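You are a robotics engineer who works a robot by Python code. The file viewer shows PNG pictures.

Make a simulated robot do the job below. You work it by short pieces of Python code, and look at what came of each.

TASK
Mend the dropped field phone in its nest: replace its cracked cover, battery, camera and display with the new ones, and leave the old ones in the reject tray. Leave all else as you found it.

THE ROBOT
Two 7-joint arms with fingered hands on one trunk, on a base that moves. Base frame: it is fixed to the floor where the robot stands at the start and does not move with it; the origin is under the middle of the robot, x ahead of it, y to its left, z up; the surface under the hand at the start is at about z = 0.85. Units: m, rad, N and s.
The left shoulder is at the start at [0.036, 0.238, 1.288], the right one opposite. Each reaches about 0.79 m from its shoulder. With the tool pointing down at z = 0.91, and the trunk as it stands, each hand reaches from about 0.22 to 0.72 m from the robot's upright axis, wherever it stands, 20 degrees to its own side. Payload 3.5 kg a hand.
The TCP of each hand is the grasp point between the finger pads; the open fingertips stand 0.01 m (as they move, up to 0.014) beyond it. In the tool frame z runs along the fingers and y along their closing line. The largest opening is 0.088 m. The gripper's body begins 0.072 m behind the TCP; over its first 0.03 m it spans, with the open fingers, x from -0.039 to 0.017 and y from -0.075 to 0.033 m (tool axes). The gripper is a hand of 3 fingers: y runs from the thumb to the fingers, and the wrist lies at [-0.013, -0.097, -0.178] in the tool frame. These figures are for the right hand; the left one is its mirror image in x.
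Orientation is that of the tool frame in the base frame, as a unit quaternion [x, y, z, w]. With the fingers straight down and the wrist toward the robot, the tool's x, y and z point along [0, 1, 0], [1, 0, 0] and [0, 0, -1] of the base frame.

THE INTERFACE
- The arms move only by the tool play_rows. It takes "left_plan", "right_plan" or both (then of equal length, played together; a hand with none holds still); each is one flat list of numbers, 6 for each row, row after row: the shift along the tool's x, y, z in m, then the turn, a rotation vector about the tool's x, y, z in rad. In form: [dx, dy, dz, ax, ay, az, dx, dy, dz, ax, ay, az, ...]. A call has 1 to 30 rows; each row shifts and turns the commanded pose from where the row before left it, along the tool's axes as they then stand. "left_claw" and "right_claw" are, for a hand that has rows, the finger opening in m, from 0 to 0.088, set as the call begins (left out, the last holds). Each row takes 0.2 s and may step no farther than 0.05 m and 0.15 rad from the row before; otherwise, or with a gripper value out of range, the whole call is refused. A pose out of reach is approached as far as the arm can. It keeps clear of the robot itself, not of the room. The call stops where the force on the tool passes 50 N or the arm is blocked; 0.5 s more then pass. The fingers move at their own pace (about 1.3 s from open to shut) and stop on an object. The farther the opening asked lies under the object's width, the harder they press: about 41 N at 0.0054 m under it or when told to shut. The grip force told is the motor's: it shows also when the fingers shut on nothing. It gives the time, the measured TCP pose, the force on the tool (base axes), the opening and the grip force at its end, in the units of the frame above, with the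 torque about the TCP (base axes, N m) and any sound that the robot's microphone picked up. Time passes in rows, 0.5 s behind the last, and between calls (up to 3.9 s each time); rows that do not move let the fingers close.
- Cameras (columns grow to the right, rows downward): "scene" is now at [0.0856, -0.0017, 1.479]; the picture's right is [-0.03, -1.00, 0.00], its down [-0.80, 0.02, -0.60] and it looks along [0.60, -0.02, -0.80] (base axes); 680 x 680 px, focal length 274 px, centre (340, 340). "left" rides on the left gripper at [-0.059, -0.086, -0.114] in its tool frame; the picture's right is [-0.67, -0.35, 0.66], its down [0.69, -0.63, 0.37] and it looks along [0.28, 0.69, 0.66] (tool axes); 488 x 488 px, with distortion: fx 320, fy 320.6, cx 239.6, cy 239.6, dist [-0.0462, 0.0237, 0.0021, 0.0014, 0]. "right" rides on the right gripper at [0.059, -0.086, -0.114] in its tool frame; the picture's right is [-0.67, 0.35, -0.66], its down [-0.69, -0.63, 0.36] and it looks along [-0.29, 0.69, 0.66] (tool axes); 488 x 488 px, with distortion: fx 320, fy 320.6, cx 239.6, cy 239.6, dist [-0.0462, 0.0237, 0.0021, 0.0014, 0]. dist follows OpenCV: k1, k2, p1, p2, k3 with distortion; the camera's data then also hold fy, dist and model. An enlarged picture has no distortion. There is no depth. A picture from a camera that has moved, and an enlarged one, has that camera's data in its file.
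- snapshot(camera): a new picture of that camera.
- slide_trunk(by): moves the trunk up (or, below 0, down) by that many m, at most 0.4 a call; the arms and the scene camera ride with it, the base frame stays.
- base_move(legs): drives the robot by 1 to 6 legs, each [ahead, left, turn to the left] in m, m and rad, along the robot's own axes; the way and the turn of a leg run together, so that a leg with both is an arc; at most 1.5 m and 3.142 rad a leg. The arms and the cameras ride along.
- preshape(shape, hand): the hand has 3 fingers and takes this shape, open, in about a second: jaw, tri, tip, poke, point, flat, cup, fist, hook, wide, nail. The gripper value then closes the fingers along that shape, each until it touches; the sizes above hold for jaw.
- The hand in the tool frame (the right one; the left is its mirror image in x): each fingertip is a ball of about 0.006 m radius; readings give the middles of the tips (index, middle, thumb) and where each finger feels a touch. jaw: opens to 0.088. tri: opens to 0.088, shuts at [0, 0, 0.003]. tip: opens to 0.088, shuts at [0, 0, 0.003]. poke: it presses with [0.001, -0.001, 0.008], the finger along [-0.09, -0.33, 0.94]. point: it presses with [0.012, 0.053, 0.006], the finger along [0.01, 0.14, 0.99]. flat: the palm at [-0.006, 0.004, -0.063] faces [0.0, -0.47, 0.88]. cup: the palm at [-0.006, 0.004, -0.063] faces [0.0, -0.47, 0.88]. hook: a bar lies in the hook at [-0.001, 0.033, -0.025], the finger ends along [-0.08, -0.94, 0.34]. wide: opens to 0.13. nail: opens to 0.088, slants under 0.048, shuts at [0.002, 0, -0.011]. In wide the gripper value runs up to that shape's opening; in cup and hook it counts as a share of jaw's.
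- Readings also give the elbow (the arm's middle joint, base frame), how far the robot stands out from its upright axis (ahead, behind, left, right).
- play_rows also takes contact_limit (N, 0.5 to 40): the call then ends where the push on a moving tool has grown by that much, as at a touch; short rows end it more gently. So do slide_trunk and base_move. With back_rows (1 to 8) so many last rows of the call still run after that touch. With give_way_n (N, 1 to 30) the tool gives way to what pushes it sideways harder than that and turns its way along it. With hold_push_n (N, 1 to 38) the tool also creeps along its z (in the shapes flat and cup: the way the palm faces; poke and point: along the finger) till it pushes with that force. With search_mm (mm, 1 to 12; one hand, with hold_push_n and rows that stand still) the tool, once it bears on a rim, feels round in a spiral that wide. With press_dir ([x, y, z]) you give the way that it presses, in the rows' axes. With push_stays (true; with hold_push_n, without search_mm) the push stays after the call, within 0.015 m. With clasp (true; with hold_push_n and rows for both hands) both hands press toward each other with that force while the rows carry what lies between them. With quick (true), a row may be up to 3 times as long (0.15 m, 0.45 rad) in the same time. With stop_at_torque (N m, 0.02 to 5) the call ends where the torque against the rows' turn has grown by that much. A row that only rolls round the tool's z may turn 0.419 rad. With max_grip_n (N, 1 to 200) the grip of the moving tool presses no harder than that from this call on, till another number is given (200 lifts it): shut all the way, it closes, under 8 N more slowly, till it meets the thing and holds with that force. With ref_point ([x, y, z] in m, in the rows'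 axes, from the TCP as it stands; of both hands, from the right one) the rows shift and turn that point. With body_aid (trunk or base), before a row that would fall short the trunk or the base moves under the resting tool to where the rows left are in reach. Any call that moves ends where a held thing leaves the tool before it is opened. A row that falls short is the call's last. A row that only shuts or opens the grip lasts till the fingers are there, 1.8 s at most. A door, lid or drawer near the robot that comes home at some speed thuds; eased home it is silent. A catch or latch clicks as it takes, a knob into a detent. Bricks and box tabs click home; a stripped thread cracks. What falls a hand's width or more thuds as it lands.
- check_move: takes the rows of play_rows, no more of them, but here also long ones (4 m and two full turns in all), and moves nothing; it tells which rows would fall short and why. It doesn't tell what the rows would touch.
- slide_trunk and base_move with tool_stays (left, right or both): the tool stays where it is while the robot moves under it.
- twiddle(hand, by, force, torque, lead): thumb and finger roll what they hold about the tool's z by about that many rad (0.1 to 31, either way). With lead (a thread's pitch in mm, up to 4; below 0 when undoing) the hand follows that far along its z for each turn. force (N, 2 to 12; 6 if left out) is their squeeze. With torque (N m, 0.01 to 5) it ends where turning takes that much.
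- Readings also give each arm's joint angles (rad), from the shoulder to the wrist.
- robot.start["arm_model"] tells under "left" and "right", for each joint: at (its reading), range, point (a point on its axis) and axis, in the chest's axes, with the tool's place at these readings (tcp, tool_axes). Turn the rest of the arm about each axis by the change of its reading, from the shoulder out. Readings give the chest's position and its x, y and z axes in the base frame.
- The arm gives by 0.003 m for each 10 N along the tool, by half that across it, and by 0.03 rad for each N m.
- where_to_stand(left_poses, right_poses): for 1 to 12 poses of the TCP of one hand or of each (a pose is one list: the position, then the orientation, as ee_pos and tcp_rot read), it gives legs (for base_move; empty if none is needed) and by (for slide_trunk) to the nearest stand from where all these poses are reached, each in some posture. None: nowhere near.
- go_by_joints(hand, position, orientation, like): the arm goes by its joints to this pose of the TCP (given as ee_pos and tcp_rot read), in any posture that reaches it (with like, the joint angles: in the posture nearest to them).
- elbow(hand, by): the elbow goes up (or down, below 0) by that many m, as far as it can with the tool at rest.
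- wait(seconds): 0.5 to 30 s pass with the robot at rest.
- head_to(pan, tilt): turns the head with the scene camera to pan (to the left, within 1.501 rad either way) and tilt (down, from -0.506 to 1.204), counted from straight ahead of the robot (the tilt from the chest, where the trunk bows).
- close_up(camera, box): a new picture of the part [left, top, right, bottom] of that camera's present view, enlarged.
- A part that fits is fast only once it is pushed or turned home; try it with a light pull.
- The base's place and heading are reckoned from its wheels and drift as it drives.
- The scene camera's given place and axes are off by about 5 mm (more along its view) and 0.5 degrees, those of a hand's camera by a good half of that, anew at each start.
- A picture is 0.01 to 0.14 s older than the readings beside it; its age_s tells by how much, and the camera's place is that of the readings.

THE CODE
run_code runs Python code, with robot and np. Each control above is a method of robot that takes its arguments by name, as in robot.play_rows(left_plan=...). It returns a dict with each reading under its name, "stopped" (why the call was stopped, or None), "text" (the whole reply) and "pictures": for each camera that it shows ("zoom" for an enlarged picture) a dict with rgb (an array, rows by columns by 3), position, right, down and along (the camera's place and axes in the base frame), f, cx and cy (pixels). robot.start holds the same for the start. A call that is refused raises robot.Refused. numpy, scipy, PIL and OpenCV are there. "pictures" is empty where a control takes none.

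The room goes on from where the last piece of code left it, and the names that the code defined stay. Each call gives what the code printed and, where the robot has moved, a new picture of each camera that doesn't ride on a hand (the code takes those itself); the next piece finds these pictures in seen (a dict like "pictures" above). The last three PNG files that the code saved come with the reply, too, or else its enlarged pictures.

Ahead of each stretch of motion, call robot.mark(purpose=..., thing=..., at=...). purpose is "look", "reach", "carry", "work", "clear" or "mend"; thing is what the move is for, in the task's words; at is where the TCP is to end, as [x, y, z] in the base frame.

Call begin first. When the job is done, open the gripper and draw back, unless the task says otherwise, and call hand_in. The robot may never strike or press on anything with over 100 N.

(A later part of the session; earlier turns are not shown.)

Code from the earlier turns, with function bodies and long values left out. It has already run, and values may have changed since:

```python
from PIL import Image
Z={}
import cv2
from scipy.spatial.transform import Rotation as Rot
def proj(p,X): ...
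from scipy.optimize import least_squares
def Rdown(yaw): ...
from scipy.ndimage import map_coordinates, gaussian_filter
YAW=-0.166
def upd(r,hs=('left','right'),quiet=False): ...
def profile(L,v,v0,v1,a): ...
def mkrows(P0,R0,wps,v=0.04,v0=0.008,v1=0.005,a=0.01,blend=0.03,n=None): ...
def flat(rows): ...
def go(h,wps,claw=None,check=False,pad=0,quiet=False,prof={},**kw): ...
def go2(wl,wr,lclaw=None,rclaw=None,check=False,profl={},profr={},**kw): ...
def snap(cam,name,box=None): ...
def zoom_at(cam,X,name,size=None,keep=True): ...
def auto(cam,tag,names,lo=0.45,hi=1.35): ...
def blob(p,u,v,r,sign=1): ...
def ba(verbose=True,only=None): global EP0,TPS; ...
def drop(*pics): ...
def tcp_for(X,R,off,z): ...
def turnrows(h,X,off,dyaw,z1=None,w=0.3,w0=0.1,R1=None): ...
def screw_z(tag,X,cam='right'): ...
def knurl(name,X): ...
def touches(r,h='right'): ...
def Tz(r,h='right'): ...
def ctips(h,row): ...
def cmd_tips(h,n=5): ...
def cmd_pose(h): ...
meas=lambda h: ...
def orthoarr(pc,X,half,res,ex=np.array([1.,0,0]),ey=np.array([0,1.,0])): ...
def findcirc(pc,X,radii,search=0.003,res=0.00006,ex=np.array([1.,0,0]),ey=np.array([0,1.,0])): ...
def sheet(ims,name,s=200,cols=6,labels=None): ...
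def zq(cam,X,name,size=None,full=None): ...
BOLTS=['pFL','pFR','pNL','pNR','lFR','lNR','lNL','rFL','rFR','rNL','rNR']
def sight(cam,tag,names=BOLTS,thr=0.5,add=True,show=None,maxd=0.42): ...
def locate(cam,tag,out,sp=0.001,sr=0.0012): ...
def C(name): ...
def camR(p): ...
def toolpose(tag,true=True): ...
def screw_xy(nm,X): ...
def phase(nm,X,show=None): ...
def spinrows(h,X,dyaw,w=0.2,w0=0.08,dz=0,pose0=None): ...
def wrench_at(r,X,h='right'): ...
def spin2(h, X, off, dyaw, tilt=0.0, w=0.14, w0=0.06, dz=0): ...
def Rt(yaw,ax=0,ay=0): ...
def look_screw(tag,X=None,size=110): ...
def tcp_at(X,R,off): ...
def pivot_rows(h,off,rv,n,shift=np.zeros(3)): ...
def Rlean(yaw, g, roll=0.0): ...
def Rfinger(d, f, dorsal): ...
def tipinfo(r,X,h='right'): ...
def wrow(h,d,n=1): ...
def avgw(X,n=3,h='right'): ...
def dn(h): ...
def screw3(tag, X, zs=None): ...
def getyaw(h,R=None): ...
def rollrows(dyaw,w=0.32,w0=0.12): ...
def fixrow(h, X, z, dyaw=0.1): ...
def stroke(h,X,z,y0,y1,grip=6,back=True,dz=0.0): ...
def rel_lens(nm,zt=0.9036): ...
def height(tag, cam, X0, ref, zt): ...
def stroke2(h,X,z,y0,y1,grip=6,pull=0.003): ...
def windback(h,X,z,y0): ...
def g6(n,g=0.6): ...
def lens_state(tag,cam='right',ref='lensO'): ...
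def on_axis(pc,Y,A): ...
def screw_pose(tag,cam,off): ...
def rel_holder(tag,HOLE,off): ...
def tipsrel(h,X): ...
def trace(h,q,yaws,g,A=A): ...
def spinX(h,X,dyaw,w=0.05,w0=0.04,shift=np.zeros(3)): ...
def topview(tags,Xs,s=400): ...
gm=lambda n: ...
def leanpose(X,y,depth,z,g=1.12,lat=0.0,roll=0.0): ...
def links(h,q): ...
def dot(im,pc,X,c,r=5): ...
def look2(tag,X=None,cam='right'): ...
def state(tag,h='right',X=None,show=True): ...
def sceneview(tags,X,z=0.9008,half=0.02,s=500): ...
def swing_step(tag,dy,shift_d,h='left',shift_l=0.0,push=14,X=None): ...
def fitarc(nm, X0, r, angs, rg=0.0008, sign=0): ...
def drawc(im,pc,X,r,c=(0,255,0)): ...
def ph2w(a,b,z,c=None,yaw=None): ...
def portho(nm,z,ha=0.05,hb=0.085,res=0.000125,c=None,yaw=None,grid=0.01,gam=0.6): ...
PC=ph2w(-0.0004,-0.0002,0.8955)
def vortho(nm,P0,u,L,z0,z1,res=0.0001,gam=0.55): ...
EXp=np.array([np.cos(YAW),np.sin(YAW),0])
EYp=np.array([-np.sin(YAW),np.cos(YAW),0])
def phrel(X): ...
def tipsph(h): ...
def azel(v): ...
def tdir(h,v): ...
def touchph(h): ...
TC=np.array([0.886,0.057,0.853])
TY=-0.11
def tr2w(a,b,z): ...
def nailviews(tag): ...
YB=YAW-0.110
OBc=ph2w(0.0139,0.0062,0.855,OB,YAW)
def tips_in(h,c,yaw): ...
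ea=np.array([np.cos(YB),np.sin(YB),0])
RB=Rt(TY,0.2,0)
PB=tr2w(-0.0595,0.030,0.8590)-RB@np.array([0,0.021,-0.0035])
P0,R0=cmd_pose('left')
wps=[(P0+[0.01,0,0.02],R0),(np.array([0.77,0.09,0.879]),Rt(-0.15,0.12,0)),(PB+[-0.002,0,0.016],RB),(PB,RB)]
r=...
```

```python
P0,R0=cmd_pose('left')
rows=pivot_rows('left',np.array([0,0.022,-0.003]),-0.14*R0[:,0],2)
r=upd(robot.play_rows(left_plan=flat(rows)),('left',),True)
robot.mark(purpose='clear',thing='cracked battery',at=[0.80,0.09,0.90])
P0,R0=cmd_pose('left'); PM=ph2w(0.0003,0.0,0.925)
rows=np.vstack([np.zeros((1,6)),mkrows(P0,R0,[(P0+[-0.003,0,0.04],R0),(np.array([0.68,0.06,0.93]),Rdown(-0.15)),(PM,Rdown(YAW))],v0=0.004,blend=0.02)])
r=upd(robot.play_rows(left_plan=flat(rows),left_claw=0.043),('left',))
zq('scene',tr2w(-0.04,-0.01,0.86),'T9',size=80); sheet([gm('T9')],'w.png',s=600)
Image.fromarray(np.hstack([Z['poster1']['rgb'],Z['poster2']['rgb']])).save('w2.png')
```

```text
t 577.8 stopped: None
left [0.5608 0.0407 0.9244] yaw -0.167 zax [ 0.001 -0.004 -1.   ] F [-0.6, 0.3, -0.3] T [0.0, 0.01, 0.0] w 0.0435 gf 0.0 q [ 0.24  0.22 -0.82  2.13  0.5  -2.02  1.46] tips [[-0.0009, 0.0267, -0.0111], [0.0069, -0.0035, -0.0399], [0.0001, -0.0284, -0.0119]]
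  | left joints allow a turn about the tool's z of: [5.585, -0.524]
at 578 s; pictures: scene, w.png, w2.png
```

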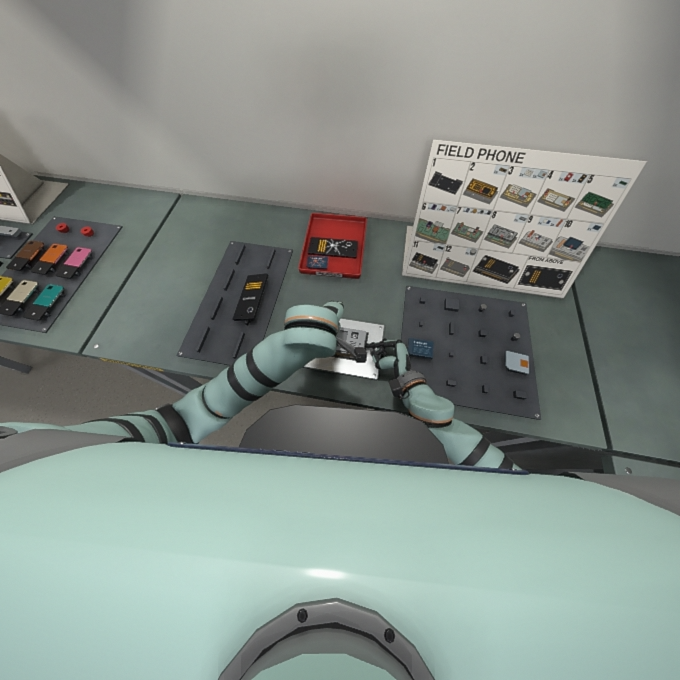

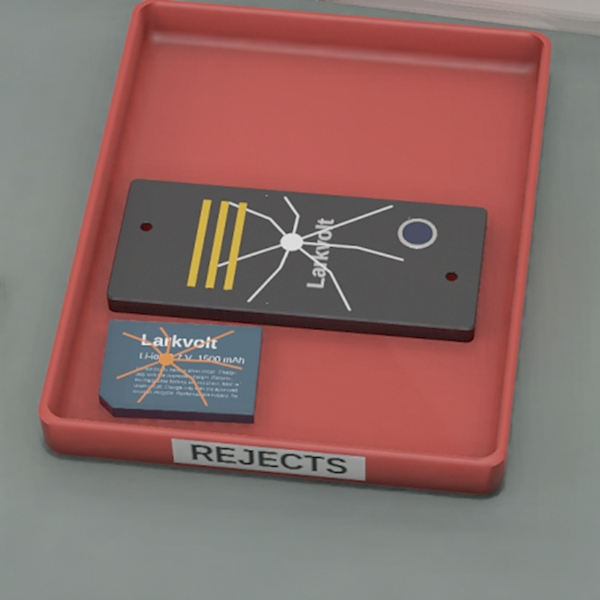

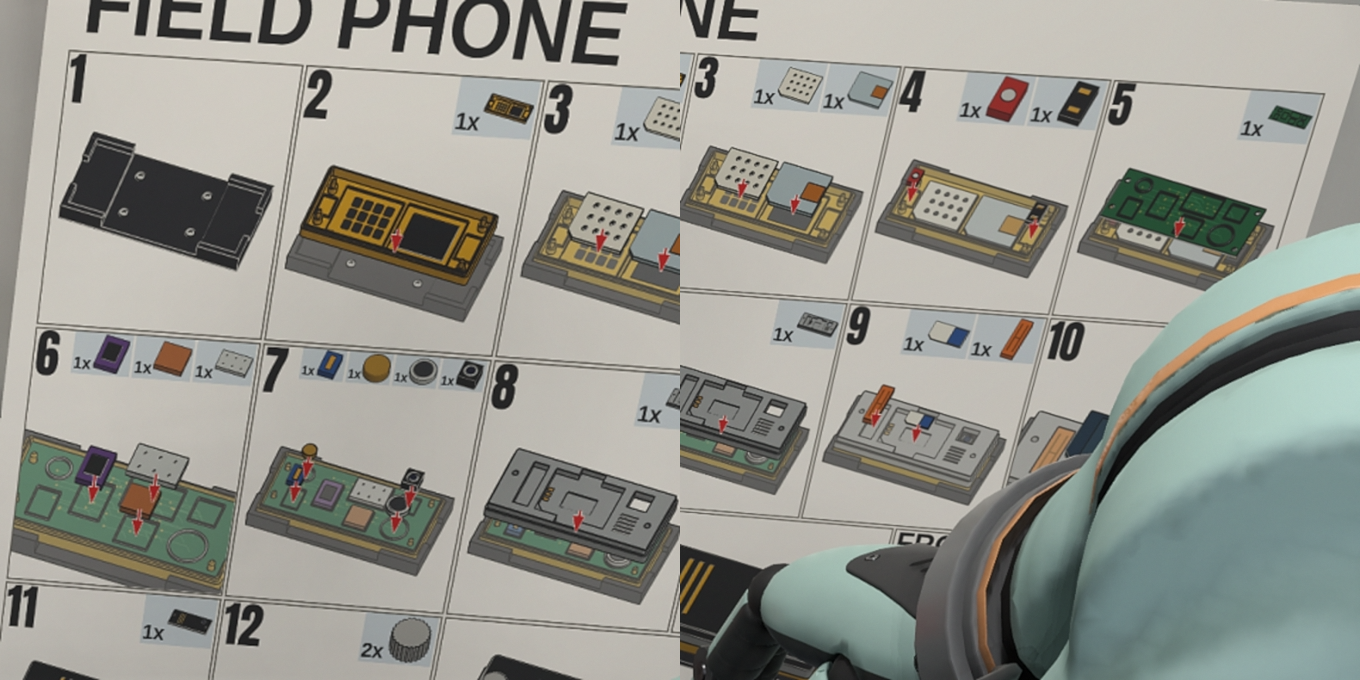

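```python
upd(robot.preshape(shape='jaw',hand='left'),('left',),True)
robot.mark(purpose='reach',thing='midframe, which covers the camera and display',at=[float(x) for x in ph2w(0,0,0.8865)])
P0,R0=cmd_pose('right'); print(phrel(P0))
a=mkrows(*cmd_pose('left'),[(ph2w(0.0013,0.003,0.8862),Rdown(YAW))],v=0.012,v1=0.003); n=len(a)
b=np.vstack([np.zeros((n-3,6)),np.array(wrow('right',ph2w(-0.003,-0.0785,0.8755)-P0,3)).reshape(-1,6)])
r=upd(robot.play_rows(left_plan=flat(a),right_plan=flat(b),left_claw=0.078))
print(tipsph('right')[0],touchph('right'))
robot.mark(purpose='work',thing='front shell of the phone, to hold it down',at=[float(x) for x in ph2w(-0.003,-0.077,0.875)])
r=upd(robot.play_rows(right_plan=wrow('right',0.012*EYp,3)+wrow('right',0.004*EYp+[0,0,-0.0045],3)+[0.]*18,hold_push_n=35,press_dir=tdir('right',EYp+[0,0,-0.1]),push_stays=True))
print(tipsph('right')[0],touchph('right'),tipsph('left'))
zq('right',ph2w(0,-0.072,0.876),'U1a',size=130); zq('left',ph2w(0,-0.072,0.876),'U1b',size=130)
sheet([gm('U1a'),gm('U1b')],'w.png',s=520)
```

```text
[-0.002  -0.0803  0.8812]
t 580.2 stopped: None
left [0.5635 0.0454 0.8855] yaw -0.167 zax [-0.    -0.003 -1.   ] F [1.0, -0.3, -0.3] T [0.03, 0.01, 0.0] w 0.0772 gf 0.1 q [ 0.25  0.29 -0.88  2.04  0.43 -1.84  1.47] tips [[-0.0045, 0.0439, 0.0038], [0.0098, 0.0449, 0.0034], [0.0002, -0.0462, 0.0023]]
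right [ 0.5458 -0.0371  0.8758] yaw -0.502 zax [ 0.438  0.8   -0.41 ] F [0.3, 0.4, 0.6] T [-0.01, 0.02, 0.01] w 0.0001 gf 0.0 q [-0.18  0.46 -0.8   1.93 -0.7  -0.49  2.51] tips [[0.0014, -0.0008, 0.0027], [-0.006, -0.0029, -0.0407], [0.0052, -0.003, -0.0341]]
  | left joints allow a turn about the tool's z of: [5.585, -0.698]
  | right joints allow a turn about the tool's z of: [1.571, -0.175]
[-0.0032 -0.0767  0.876 ] []
t 582.5 stopped: None
left [0.5604 0.0414 0.8876] yaw -0.166 zax [ 0.003 -0.    -1.   ] F [0.7, -0.1, 0.4] T [0.02, -0.02, -0.04] w 0.0772 gf 0.0 q [ 0.24  0.3  -0.88  2.05  0.44 -1.84  1.47] tips [[-0.0045, 0.0439, 0.0038], [0.0098, 0.0449, 0.0034], [0.0002, -0.0462, 0.0023]]
right [ 0.5454 -0.0344  0.876 ] yaw -0.515 zax [ 0.452  0.795 -0.405] F [-8.4, -34.1, 16.3] T [0.09, -0.09, -0.19] w 0.0001 gf 0.0 q [-0.18  0.42 -0.79  1.91 -0.72 -0.49  2.49] tips [[0.0023, 0.0009, 0.0014], [-0.006, -0.0029, -0.0407], [0.0052, -0.003, -0.0341]]
  | left_mean force: [-0.2, 0.06, 0.13]
  | right_mean force: [-10.25, -35.61, 15.01]
  | right_touch: [[0.0019, 0.002, 0.0087], -, -]
  | right joints allow a turn about the tool's z of: [1.571, -0.175]
[-0.0027 -0.0755  0.8775] [array([ 0.0006, -0.0697,  0.8742]), None, None] [[ 0.0419 -0.0045  0.8839]
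 [ 0.0429  0.0098  0.8843]
 [-0.0482  0.0002  0.8852]]
at 583 s; pictures: scene, w.png
```

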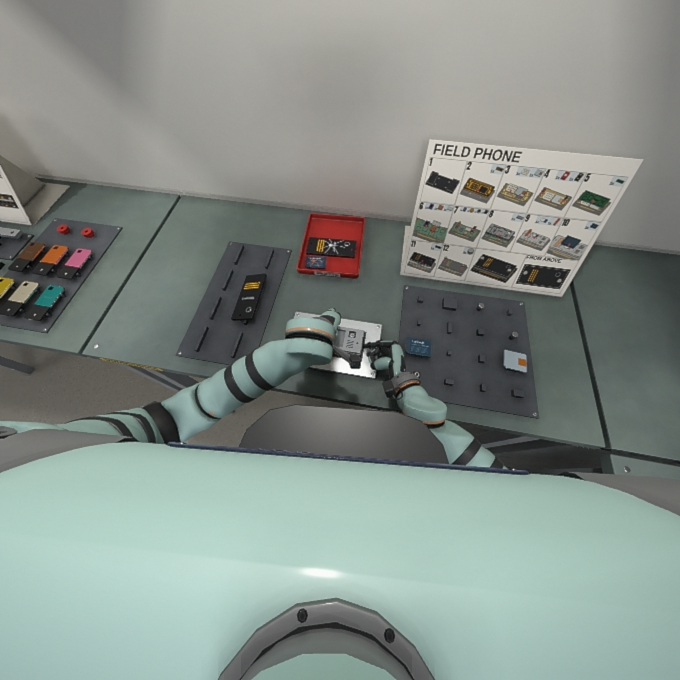

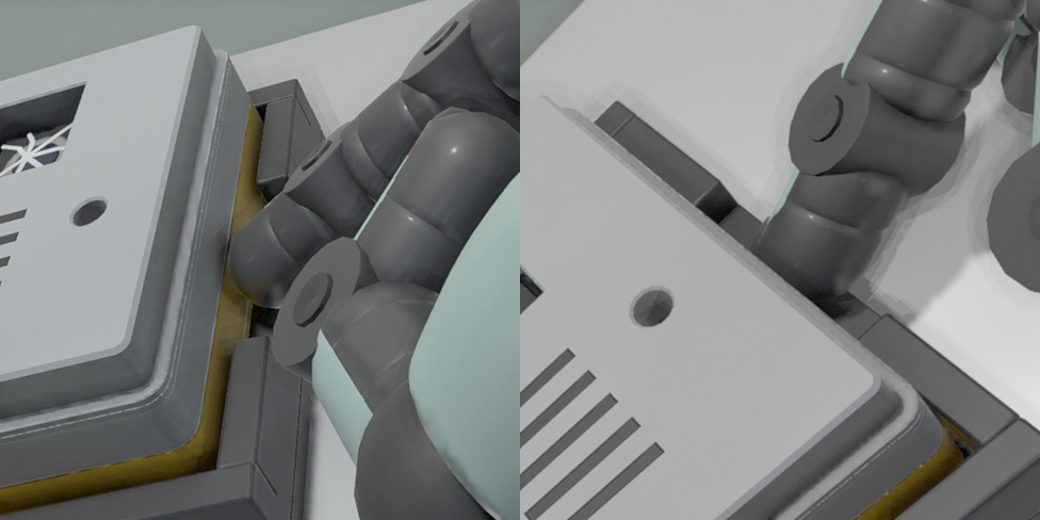

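```python
robot.mark(purpose='work',thing='midframe, which covers the camera and display',at=[float(x) for x in ph2w(0,0,0.894)])
r=upd(robot.play_rows(left_plan=wrow('left',0.002*EXp+[0,0,-0.001],1)+[0.]*18,left_claw=0.0,max_grip_n=200),('left',))
print(tipsph('left'))
r=upd(robot.play_rows(left_plan=wrow('left',[0,0,0.0085],6)+[0.]*6))
print(tipsph('left'),touchph('right'))
zq('left',ph2w(-0.03,-0.035,0.882),'U2',size=170); zq('right',ph2w(-0.03,0.0,0.88),'U2a',size=200); sheet([gm('U2'),gm('U2a')],'w.png',s=600)
```

```text
t 584.1 stopped: None
left [0.5618 0.0416 0.8868] yaw -0.169 zax [ 0.003 -0.    -1.   ] F [-2.8, -0.9, 0.9] T [0.0, -0.02, -0.08] w 0.0534 gf 41.1 q [ 0.25  0.3  -0.88  2.04  0.44 -1.83  1.47] tips [[-0.0054, 0.0343, 0.0031], [0.0097, 0.0352, 0.0031], [-0.0002, -0.033, 0.0023]]
  | left_mean force: [-0.42, -0.15, 0.1]
  | left_touch: [[-0.0052, 0.0312, 0.0025], [0.009, 0.0312, 0.0031], [0.0004, -0.0317, 0.0013]]
  | right_mean force: [-7.69, -32.28, 13.28]
  | right_touch: [[0.0018, 0.0035, 0.0076], -, -]
  | left joints allow a turn about the tool's z of: [5.411, -0.698]
[[ 0.0336 -0.0051  0.8838]
 [ 0.0346  0.01    0.8838]
 [-0.0336  0.0003  0.8844]]
t 586.3 stopped: None
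left [0.5648 0.0443 0.8946] yaw -0.166 zax [ 0.003 -0.    -1.   ] F [0.7, -0.3, -0.1] T [-0.02, -0.02, 0.02] w 0.0418 gf 41.1 q [ 0.25  0.3  -0.86  2.06  0.46 -1.85  1.46] tips [[-0.0034, 0.0335, 0.0036], [0.0114, 0.0339, 0.003], [-0.0007, -0.0336, 0.0017]]
right [ 0.5462 -0.0339  0.8761] yaw -0.514 zax [ 0.451  0.796 -0.404] F [-8.1, -32.7, 14.7] T [0.05, -0.09, -0.21] w 0.0001 gf 0.0 q [-0.18  0.42 -0.79  1.91 -0.72 -0.49  2.49] tips [[0.0023, 0.0012, 0.0038], [-0.006, -0.0029, -0.0407], [0.0052, -0.003, -0.0341]]
  | left_touch: [[-0.0026, 0.031, 0.0028], [0.0106, 0.0314, 0.003], [-0.0011, -0.0307, 0.002]]
  | right_touch: [[0.0027, 0.0029, 0.0084], -, -]
  | left joints allow a turn about the tool's z of: [5.411, -0.698]
  | heard: pop
[[ 0.0354  0.0002  0.8911]
 [ 0.0358  0.015   0.8917]
 [-0.0317  0.0029  0.8928]] [array([ 0.0022, -0.0694,  0.8752]), None, None]
at 586 s; pictures: scene, w.png
```

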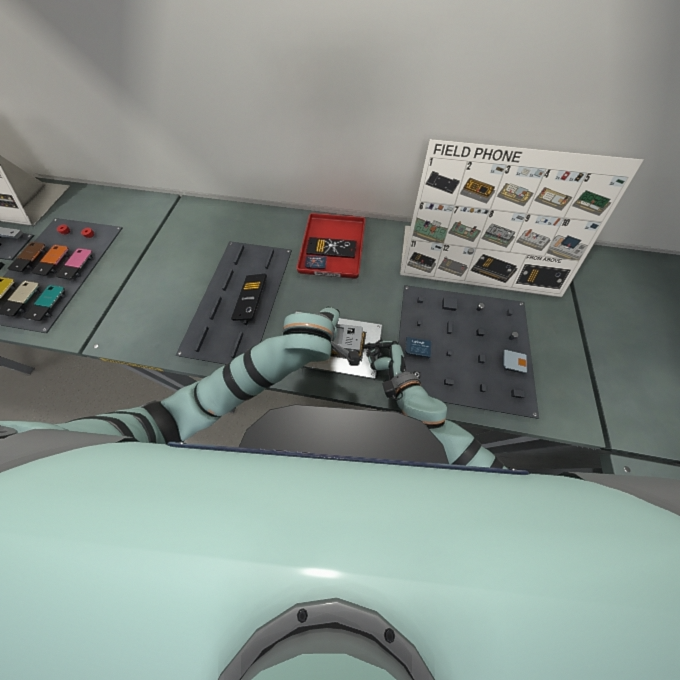

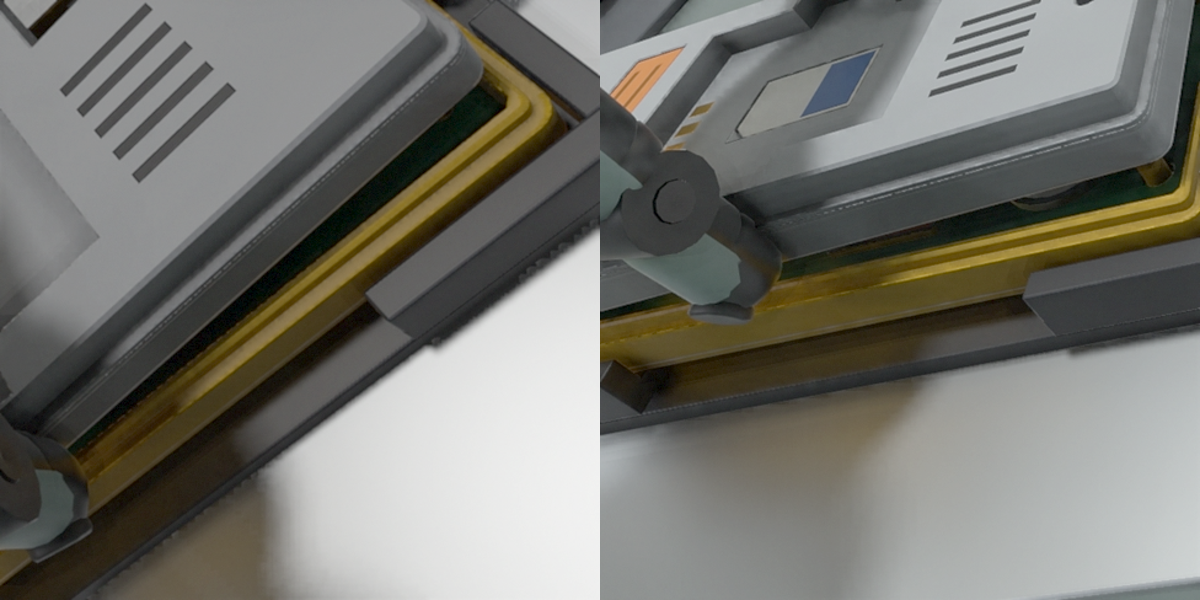

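```python
robot.mark(purpose='carry',thing='midframe, which covers the camera and display',at=[float(x) for x in ph2w(0,0,0.918)])
r=upd(robot.play_rows(left_plan=wrow('left',[0,0,0.022],4),max_grip_n=16),('left',))
P0,R0=cmd_pose('right'); r=upd(robot.play_rows(right_plan=wrow('right',ph2w(-0.003,-0.080,0.8765)-P0,3)),('right',),True)
o=sight('scene','U3',BOLTS,add=False); locate('scene','U3',o)
LM=np.array([0.66,0.31,0.867]); zq('scene',LM,'U3m',size=170)
zq('right',ph2w(0,-0.02,0.89),'U3r',size=300)
Image.fromarray(portho('U3m',0.867,0.17,0.10,0.00035,LM,YAW,0.02,gam=0.5)).save('w.png'); sheet([gm('U3r'),gm('U3m')],'w2.png',s=680)
```

```text
t 587.6 stopped: None
left [0.5647 0.0444 0.9164] yaw -0.166 zax [ 0.003 -0.    -1.   ] F [-0.7, 0.5, -0.8] T [-0.02, 0.0, 0.01] w 0.054 gf 16.8 q [ 0.24  0.26 -0.82  2.11  0.5  -1.95  1.44] tips [[-0.006, 0.0338, 0.0033], [0.0095, 0.0334, 0.0026], [0.0022, -0.0353, 0.0017]]
  | left_touch: [[-0.0045, 0.0299, 0.0031], [0.0094, 0.031, 0.0027], [0.0007, -0.031, 0.0025]]
  | right_touch: [[0.0023, 0.003, 0.0082], -, -]
  | left joints allow a turn about the tool's z of: [5.585, -0.698]
U3 used ['pFR', 'lFR', 'lNL', 'rFL', 'rFR', 'rNR'] cam shift mm [-0.04  0.09 -0.13] rot [ 0.2  0.  -0. ] res 0.4
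at 589 s; pictures: scene, w.png, w2.png
```

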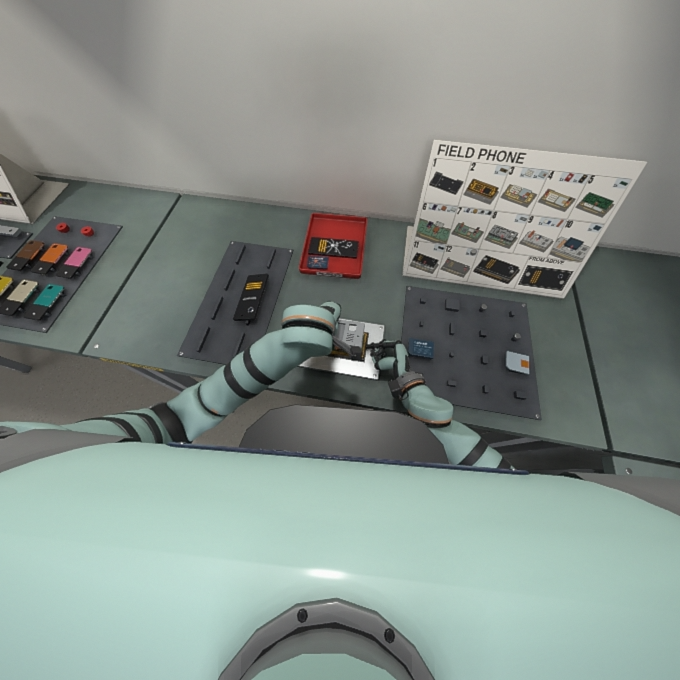

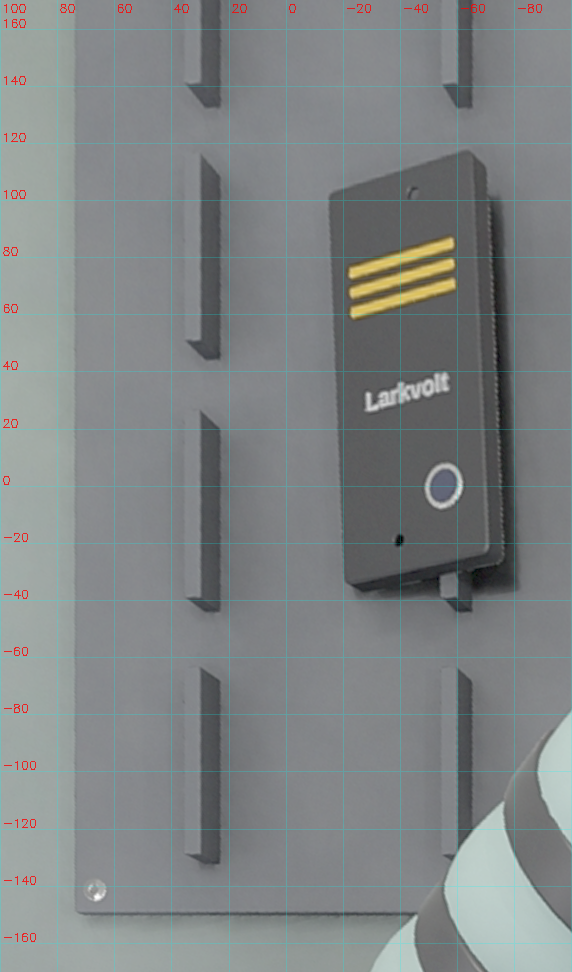

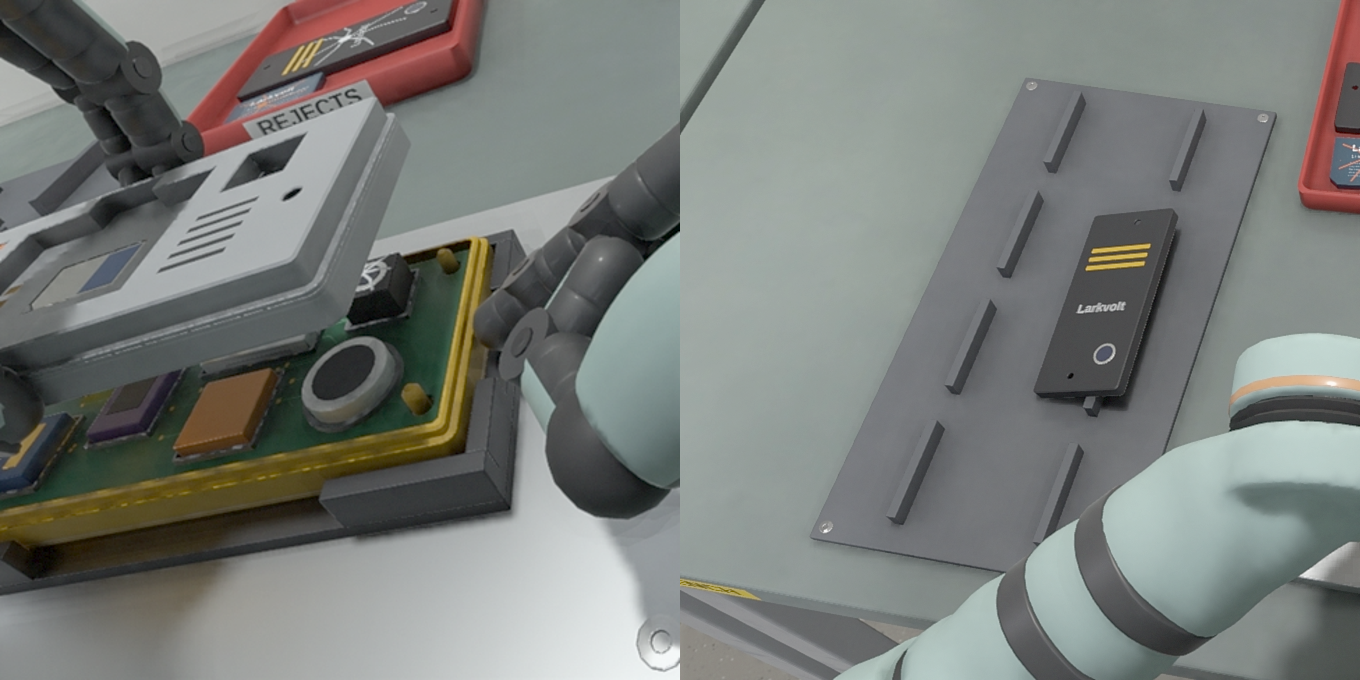

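```python
def rect(a0,a1,b0,b1,z=0.0,trim=0.001):
    c=[(a0,b0),(a1,b0),(a1,b1),(a0,b1)]; out=[]
    for p,q in zip(c,c[1:]+c[:1]):
        p=np.array([*p,z*1000])/1000; q=np.array([*q,z*1000])/1000; u=(q-p)/np.linalg.norm(q-p); out.append((p+u*trim,q-u*trim))
    return out
def circ(a,b,r,z=0.0,n=12):
    t=np.linspace(0,2*np.pi,n+1); k=1/np.cos(np.pi/n)**0.67; P=np.stack([(a+k*r*np.cos(t))/1000,(b+k*r*np.sin(t))/1000,np.full(n+1,z)],1); return list(zip(P[:-1],P[1:]))
def poseM(x): return Rot.from_euler('z',x[5]).as_matrix()@Rot.from_rotvec([x[3],x[4],0]).as_matrix()
def fitmodel(names,edges,x0,sd=(3e-3,3e-3,3e-3,0.05,0.05,0.08),rgs=(0.003,0.0018,0.001,0.0006,0.0004),step=0.0012,thr=0.012,show='w.png',s=600,quiet=False,gam=0.55):
    pts=[];dirs=[]
    for p,q in edges:
        L=np.linalg.norm(q-p); n=max(1,int(L/step))
        for t in (np.arange(n)+0.5)/n: pts.append(p+t*(q-p)); dirs.append((q-p)/L)
    pts=np.array(pts);dirs=np.array(dirs); x=np.array(x0,float); x0=x.copy(); sd=np.array(sd); cams=[C(n) for n in names]; G=[]
    for n in names:
        im=np.log(Z[n]['rgb'].astype(float)+14); im=np.stack([gaussian_filter(im[...,k],1.1) for k in range(3)],-1); G.append(np.gradient(im,axis=(0,1)))
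    for rg in rgs:
        obs=[]
        for pc,(gy,gx) in zip(cams,G):
            R=poseM(x); W=pts@R.T+x[:3]; U=proj(pc,W); V=proj(pc,W+0.0005*dirs@R.T)-U; V/=np.linalg.norm(V,axis=1)[:,None]+1e-9; N=np.stack([V[:,1],-V[:,0]],1)
            sc=pc['f']/((W-pc['position'])@pc['along']); H=gx.shape[0]; ok=(U>6).all(1)&(U<H-6).all(1)&(sc>0); idx=np.where(ok)[0]
            if len(idx)==0: continue
            off=np.linspace(-1,1,41)[None,:]*np.maximum(rg*sc[idx],2.0)[:,None]; pr=0
            acc=np.zeros((3,)+off.shape); acct=np.zeros_like(acc)
            for tt in (-0.3,0,0.3):
                Q=U[idx,None,:]+off[...,None]*N[idx,None,:]+tt*step*sc[idx,None,None]*V[idx,None,:]
                for k in range(3):
                    ax=map_coordinates(gx[...,k],[Q[...,1],Q[...,0]],order=1); ay=map_coordinates(gy[...,k],[Q[...,1],Q[...,0]],order=1)
                    acc[k]+=(ax*N[idx,0:1]+ay*N[idx,1:2])/3; acct[k]+=(ax*V[idx,0:1]+ay*V[idx,1:2])/3
            pr=np.sqrt((acc**2).mean(0))-2*np.sqrt((acct**2).mean(0)); prw=np.minimum(pr,0.08+0.2*pr)*(1-0.4*np.linspace(-1,1,41)[None,:]**2); j=prw.argmax(1); ii=np.arange(len(idx))
            good=(j>0)&(j<40)&(pr[ii,j]>thr); k=idx[good]
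            obs.append((pc,k,U[k]+off[ii,j][good,None]*N[k],N[k],np.sqrt(np.minimum(pr[ii,j][good]/0.04,1)),sc[k]))
        sig=max(0.00012,rg/5)
        def f(y):
            R=poseM(y); return np.concatenate([((proj(pc,pts[k]@R.T+y[:3])-T)*N).sum(1)/sc*w/sig for pc,k,T,N,w,sc in obs]+[(y-x0)/sd*2])
        sol=least_squares(f,x,loss='cauchy',x_scale=[1e-3]*3+[0.02]*3); x=sol.x
    cov=np.sqrt(np.diag(np.linalg.inv(sol.jac.T@sol.jac)))*3; inl=int((np.abs(sol.fun[:-6])<1.5).sum())
    if show: drawmodel(names,[(edges,x,(255,0,0))],show,s,gam)
    if not quiet: print('fit',x[:3].round(4),'tilt',x[3:5].round(3),'yaw %.4f'%x[5],'sd',(cov[:3]*1000).round(2),cov[3:].round(3),'inl %d/%d/%d'%(inl,len(sol.fun)-6,len(pts)*len(names)))
    return x
def drawmodel(names,items,show='w.png',s=600,gam=0.55):
    ims=[]
    for n in names:
        im=cv2.resize((255*(Z[n]['rgb']/255.)**gam).astype(np.uint8),(s,s),interpolation=cv2.INTER_CUBIC); k=s/Z[n]['rgb'].shape[0]; pc=C(n)
        for edges,x,c in items:
            R=poseM(x)
            for p,q in edges:
                u=(proj(pc,np.array([R@p+x[:3],R@q+x[:3]]))+0.5)*k-0.5
                if np.abs(u).max()<5000: cv2.line(im,tuple(int(v) for v in np.round(u[0]*8)),tuple(int(v) for v in np.round(u[1]*8)),c,1,cv2.LINE_AA,3)
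        ims.append(im)
    Image.fromarray(np.hstack(ims)).save(show)
def seg(a0,b0,a1,b1,z=0.0,z1=None): return [(np.array([a0/1000,b0/1000,z]),np.array([a1/1000,b1/1000,z if z1 is None else z1]))]
BAY=seg(21.3,30,21.3,12.5)+seg(21.3,-9.5,21.3,-26.5)+seg(-21.3,24,-21.3,12.5)+seg(-21.3,-9.5,-21.3,-26.5)+seg(-20,-27.7,20,-27.7)+seg(-14,30.9,20,30.9)
MID=BAY+rect(6.1,22.3,-52.3,-36.2)+circ(5.9,59.5,2.2)+circ(-5.9,-59.5,2.2)+rect(-21,21,37.5,49.7)+seg(21.9,11.5,27.8,11.5)+seg(21.9,-8.6,27.8,-8.6)+seg(-21.9,11.5,-27.8,11.5)+seg(-21.9,-8.6,-27.8,-8.6)
xm0=fitmodel(['T2p','T2b'],MID,np.r_[PC[:2],0.8937,0,0,YAW],sd=(2e-3,2e-3,2e-4,0.002,0.002,0.03),show='w2.png',s=680); print(phrel(xm0[:3]))
o=sight('left','U4',BOLTS,add=False); locate('left','U4',o); Pt,Rtl=toolpose('U4'); o=sight('right','U5',BOLTS,add=False); locate('right','U5',o)
zq('left',Pt+[-0.01,-0.035,0.005],'U4a',size=240); zq('right',Pt+[-0.01,-0.02,0.005],'U5a',size=260)
xm=fitmodel(['U4a','U5a'],MID,np.r_[Pt[:2],0.9233,0,0,YAW+0.05],rgs=(0.005,0.003,0.0018,0.001,0.0006,0.0004),s=680)
def inhand(x,Pt,Rtl): return Rtl.T@(x[:3]-Pt),Rtl.T@poseM(x)
print(Pt,inhand(xm,Pt,Rtl))
```

```text
fit [0.5624 0.0412 0.8937] tilt [ 0.012 -0.001] yaw -0.1638 sd [0.14 0.04 0.27] [0.005 0.003 0.002] inl 438/499/556
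[0.0001 0.0001 0.8937]
U4 used ['pFR', 'rFL'] cam shift mm [0.41 0.52 0.66] rot [ 0.3 -0.2 -0.1] res 0.2
U5 used ['pNR', 'rFL'] cam shift mm [-0.01  0.65 -0.22] rot [-0.2  0.1  0.2] res 0.2
fit [0.5666 0.0481 0.9222] tilt [-0.032  0.013] yaw -0.1621 sd [0.15 0.06 0.1 ] [0.002 0.003 0.003] inl 264/270/556
[0.5668 0.0481 0.9159] (array([-0.0001, -0.0002, -0.0063]), array([[ 0.0037,  0.9995,  0.0301],
       [ 0.9999, -0.0041,  0.0126],
       [ 0.0127,  0.03  , -0.9995]]))
at 589 s; pictures: w2.png, w.png
```

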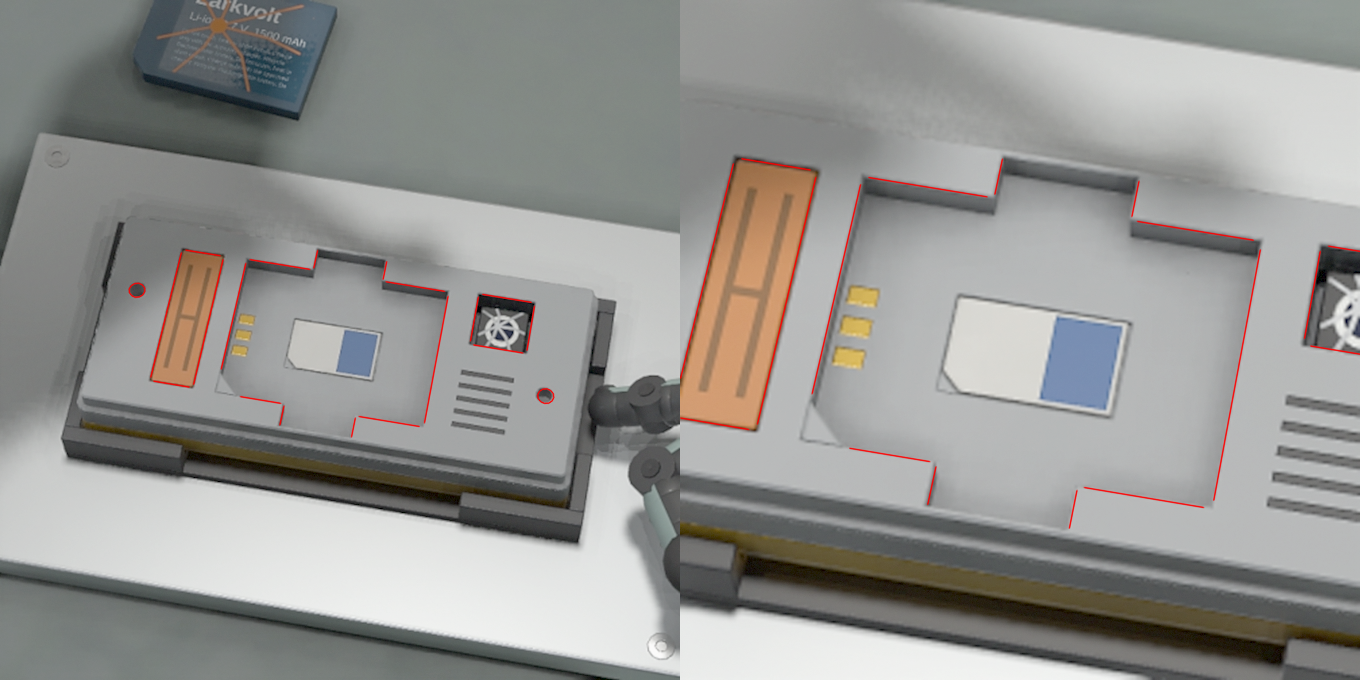

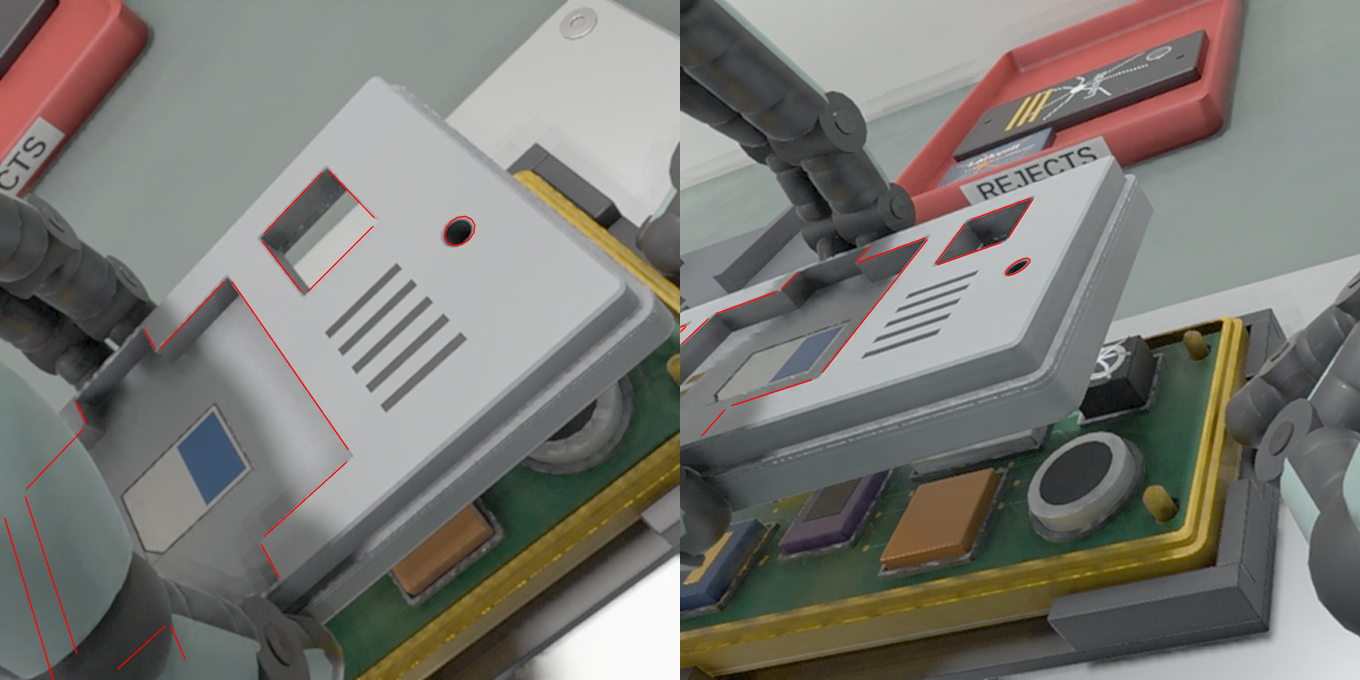

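```python
print(cmd_pose('left')[0],meas('left')[0])
PK=ph2w(-0.096,-0.0124,0.8825,LM,YAW)
robot.mark(purpose='carry',thing='midframe, set aside on the left mat',at=[float(PK[0]),float(PK[1]),0.8764])
RK=Rot.from_rotvec(0.03*EXp).as_matrix()@Rdown(YAW)
P0,R0=cmd_pose('left')
r=go('left',[(np.array([0.565,0.20,0.925]),R0),(PK+[0,0,0.03],RK),(PK,RK)],prof=dict(v=0.035,v1=0.003,blend=0.02))
o=sight('left','U6',BOLTS,add=False); locate('left','U6',o); Pt,Rtl=toolpose('U6')
zq('left',Pt+[-0.01,-0.035,0.005],'U6a',size=240)
o=sight('scene','U7',BOLTS,add=False); locate('scene','U7',o); zq('scene',PK,'U7a',size=100)
xm=fitmodel(['U6a','U7a'],MID,np.r_[Pt[:2],Pt[2]+0.0063,0,0,YAW],s=680); print('off',ph2w(*(xm[:2]-PK[:2]),0,[0,0],-YAW))
```

```text
[0.5648 0.0445 0.916 ] [0.5676 0.0481 0.9147]
t 592.3 stopped: None
left [0.5648 0.3132 0.8827] yaw -0.163 zax [ 0.006  0.034 -0.999] F [1.1, 0.2, -0.6] T [-0.01, 0.02, 0.0] w 0.0543 gf 15.8 q [-0.16  0.99 -0.39  2.21  0.66 -1.18  1.03] tips [[-0.0043, 0.0339, 0.0032], [0.0095, 0.0334, 0.0026], [-0.0003, -0.0354, 0.0018]]
  | left_touch: [[-0.0041, 0.0308, 0.0034], [0.009, 0.0311, 0.003], [0.0004, -0.0308, 0.0018]]
  | left joints allow a turn about the tool's z of: [5.061, -1.745]
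U6 used ['lNL'] cam shift mm [-0.34  0.42  0.24] rot [-0.2 -0.1  0. ] res 0.1
U7 used ['pFL', 'pFR', 'pNL', 'lFR', 'lNR', 'lNL', 'rFL', 'rFR', 'rNR'] cam shift mm [-0.11 -0.11 -0.05] rot [0.3 0.  0.1] res 0.3
fit [0.5656 0.3142 0.8896] tilt [-0.     0.008] yaw -0.1569 sd [0.13 0.06 0.19] [0.003 0.004 0.002] inl 275/302/556
off [0.0022 0.001  0.    ]
at 592 s; pictures: scene, w.png
```

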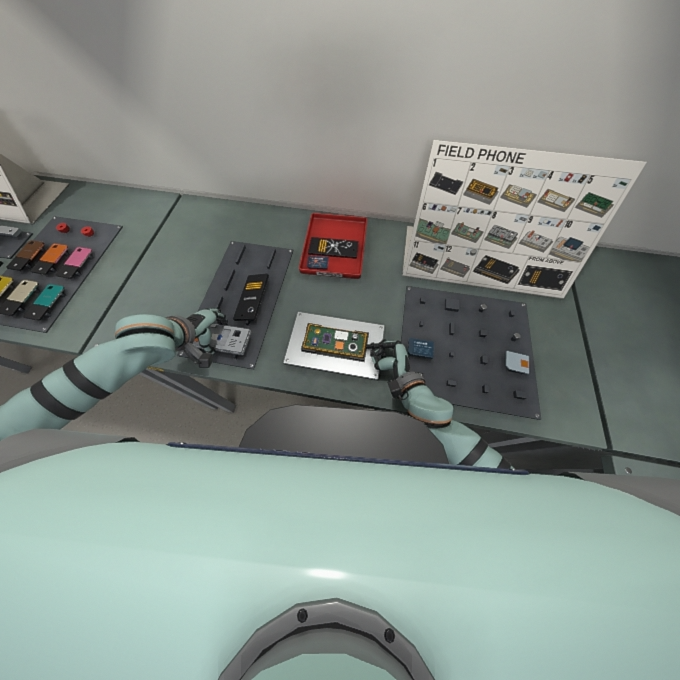

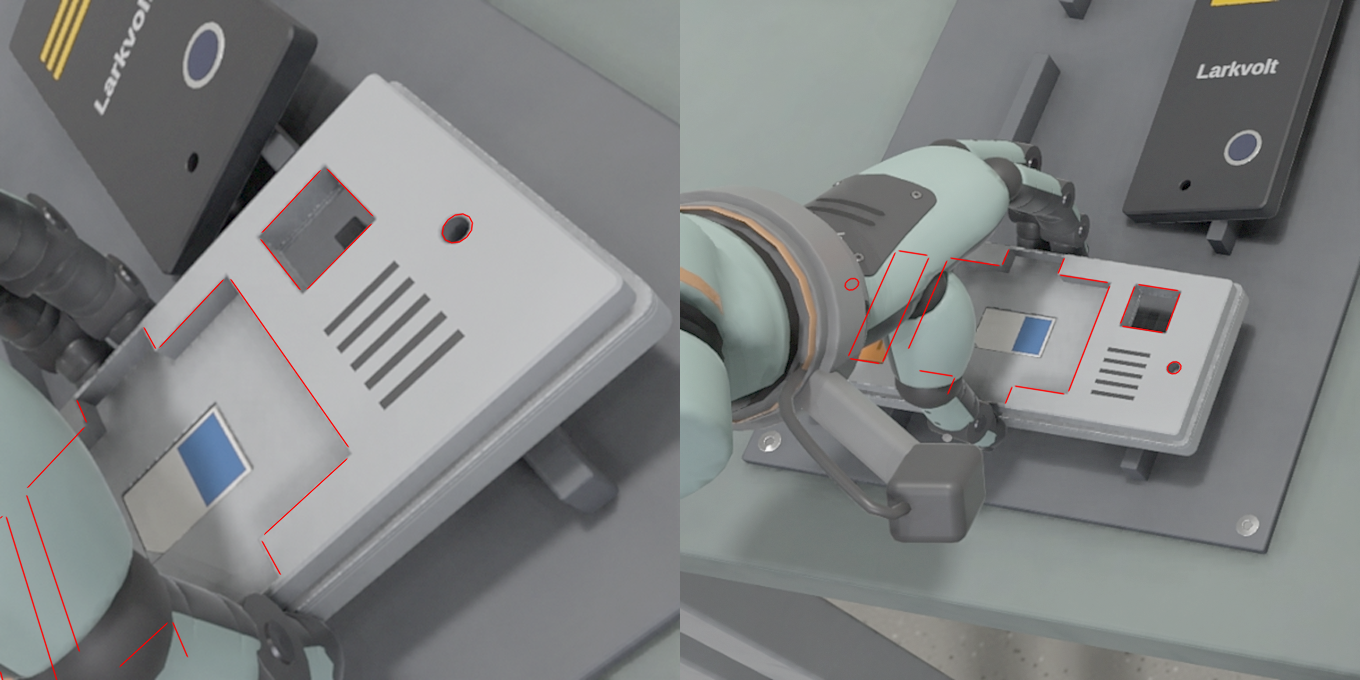

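```python
r=upd(robot.play_rows(left_plan=wrow('left',-0.002*EXp-0.0005*EYp+[0,0,-0.004],2)+wrow('left',[0,0,-0.006],3),contact_limit=2.5),('left',))
o=sight('scene','V1',BOLTS,add=False); locate('scene','V1',o); zq('scene',PC,'V1p',size=84); zq('scene',ph2w(0,-0.04,0.88),'V1r',size=42); zq('scene',ph2w(0,0.04,0.88),'V1l',size=42)
o=sight('right','V2',BOLTS,add=False); locate('right','V2',o); zq('right',ph2w(0,-0.04,0.88),'V2r',size=190); zq('right',ph2w(0,0.03,0.88),'V2l',size=150)
Image.fromarray(portho('V1p',0.879,0.04,0.08,0.000125)).save('w.png'); sheet([gm('V2r'),gm('V2l')],'w2.png',s=800); sheet([gm('V1l'),gm('V1r')],'w3.png',s=800)
```

```text
t 593.6 stopped: None
left [0.5617 0.3133 0.8742] yaw -0.163 zax [ 0.007  0.035 -0.999] F [1.1, -0.1, 0.8] T [-0.02, -0.02, 0.0] w 0.0541 gf 16.3 q [-0.17  0.97 -0.4   2.19  0.62 -1.14  1.02] tips [[-0.0062, 0.0339, 0.0031], [0.0095, 0.0334, 0.0026], [-0.0003, -0.0354, 0.0018]]
  | left_touch: [[-0.006, 0.0308, 0.0028], [0.0088, 0.031, 0.0026], [0.0007, -0.031, 0.0016]]
  | left joints allow a turn about the tool's z of: [5.061, -1.745]
V1 used ['pFL', 'pFR', 'pNL', 'lFR', 'lNR', 'rFL', 'rFR', 'rNR'] cam shift mm [-0.08 -0.07 -0.1 ] rot [0.3 0.1 0.2] res 0.4
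V2 used ['pFL', 'pNR', 'rFL'] cam shift mm [ 0.55  0.31 -1.04] rot [-0.  -0.1 -1.6] res 0.7
at 594 s; pictures: scene, w.png, w2.png, w3.png
```

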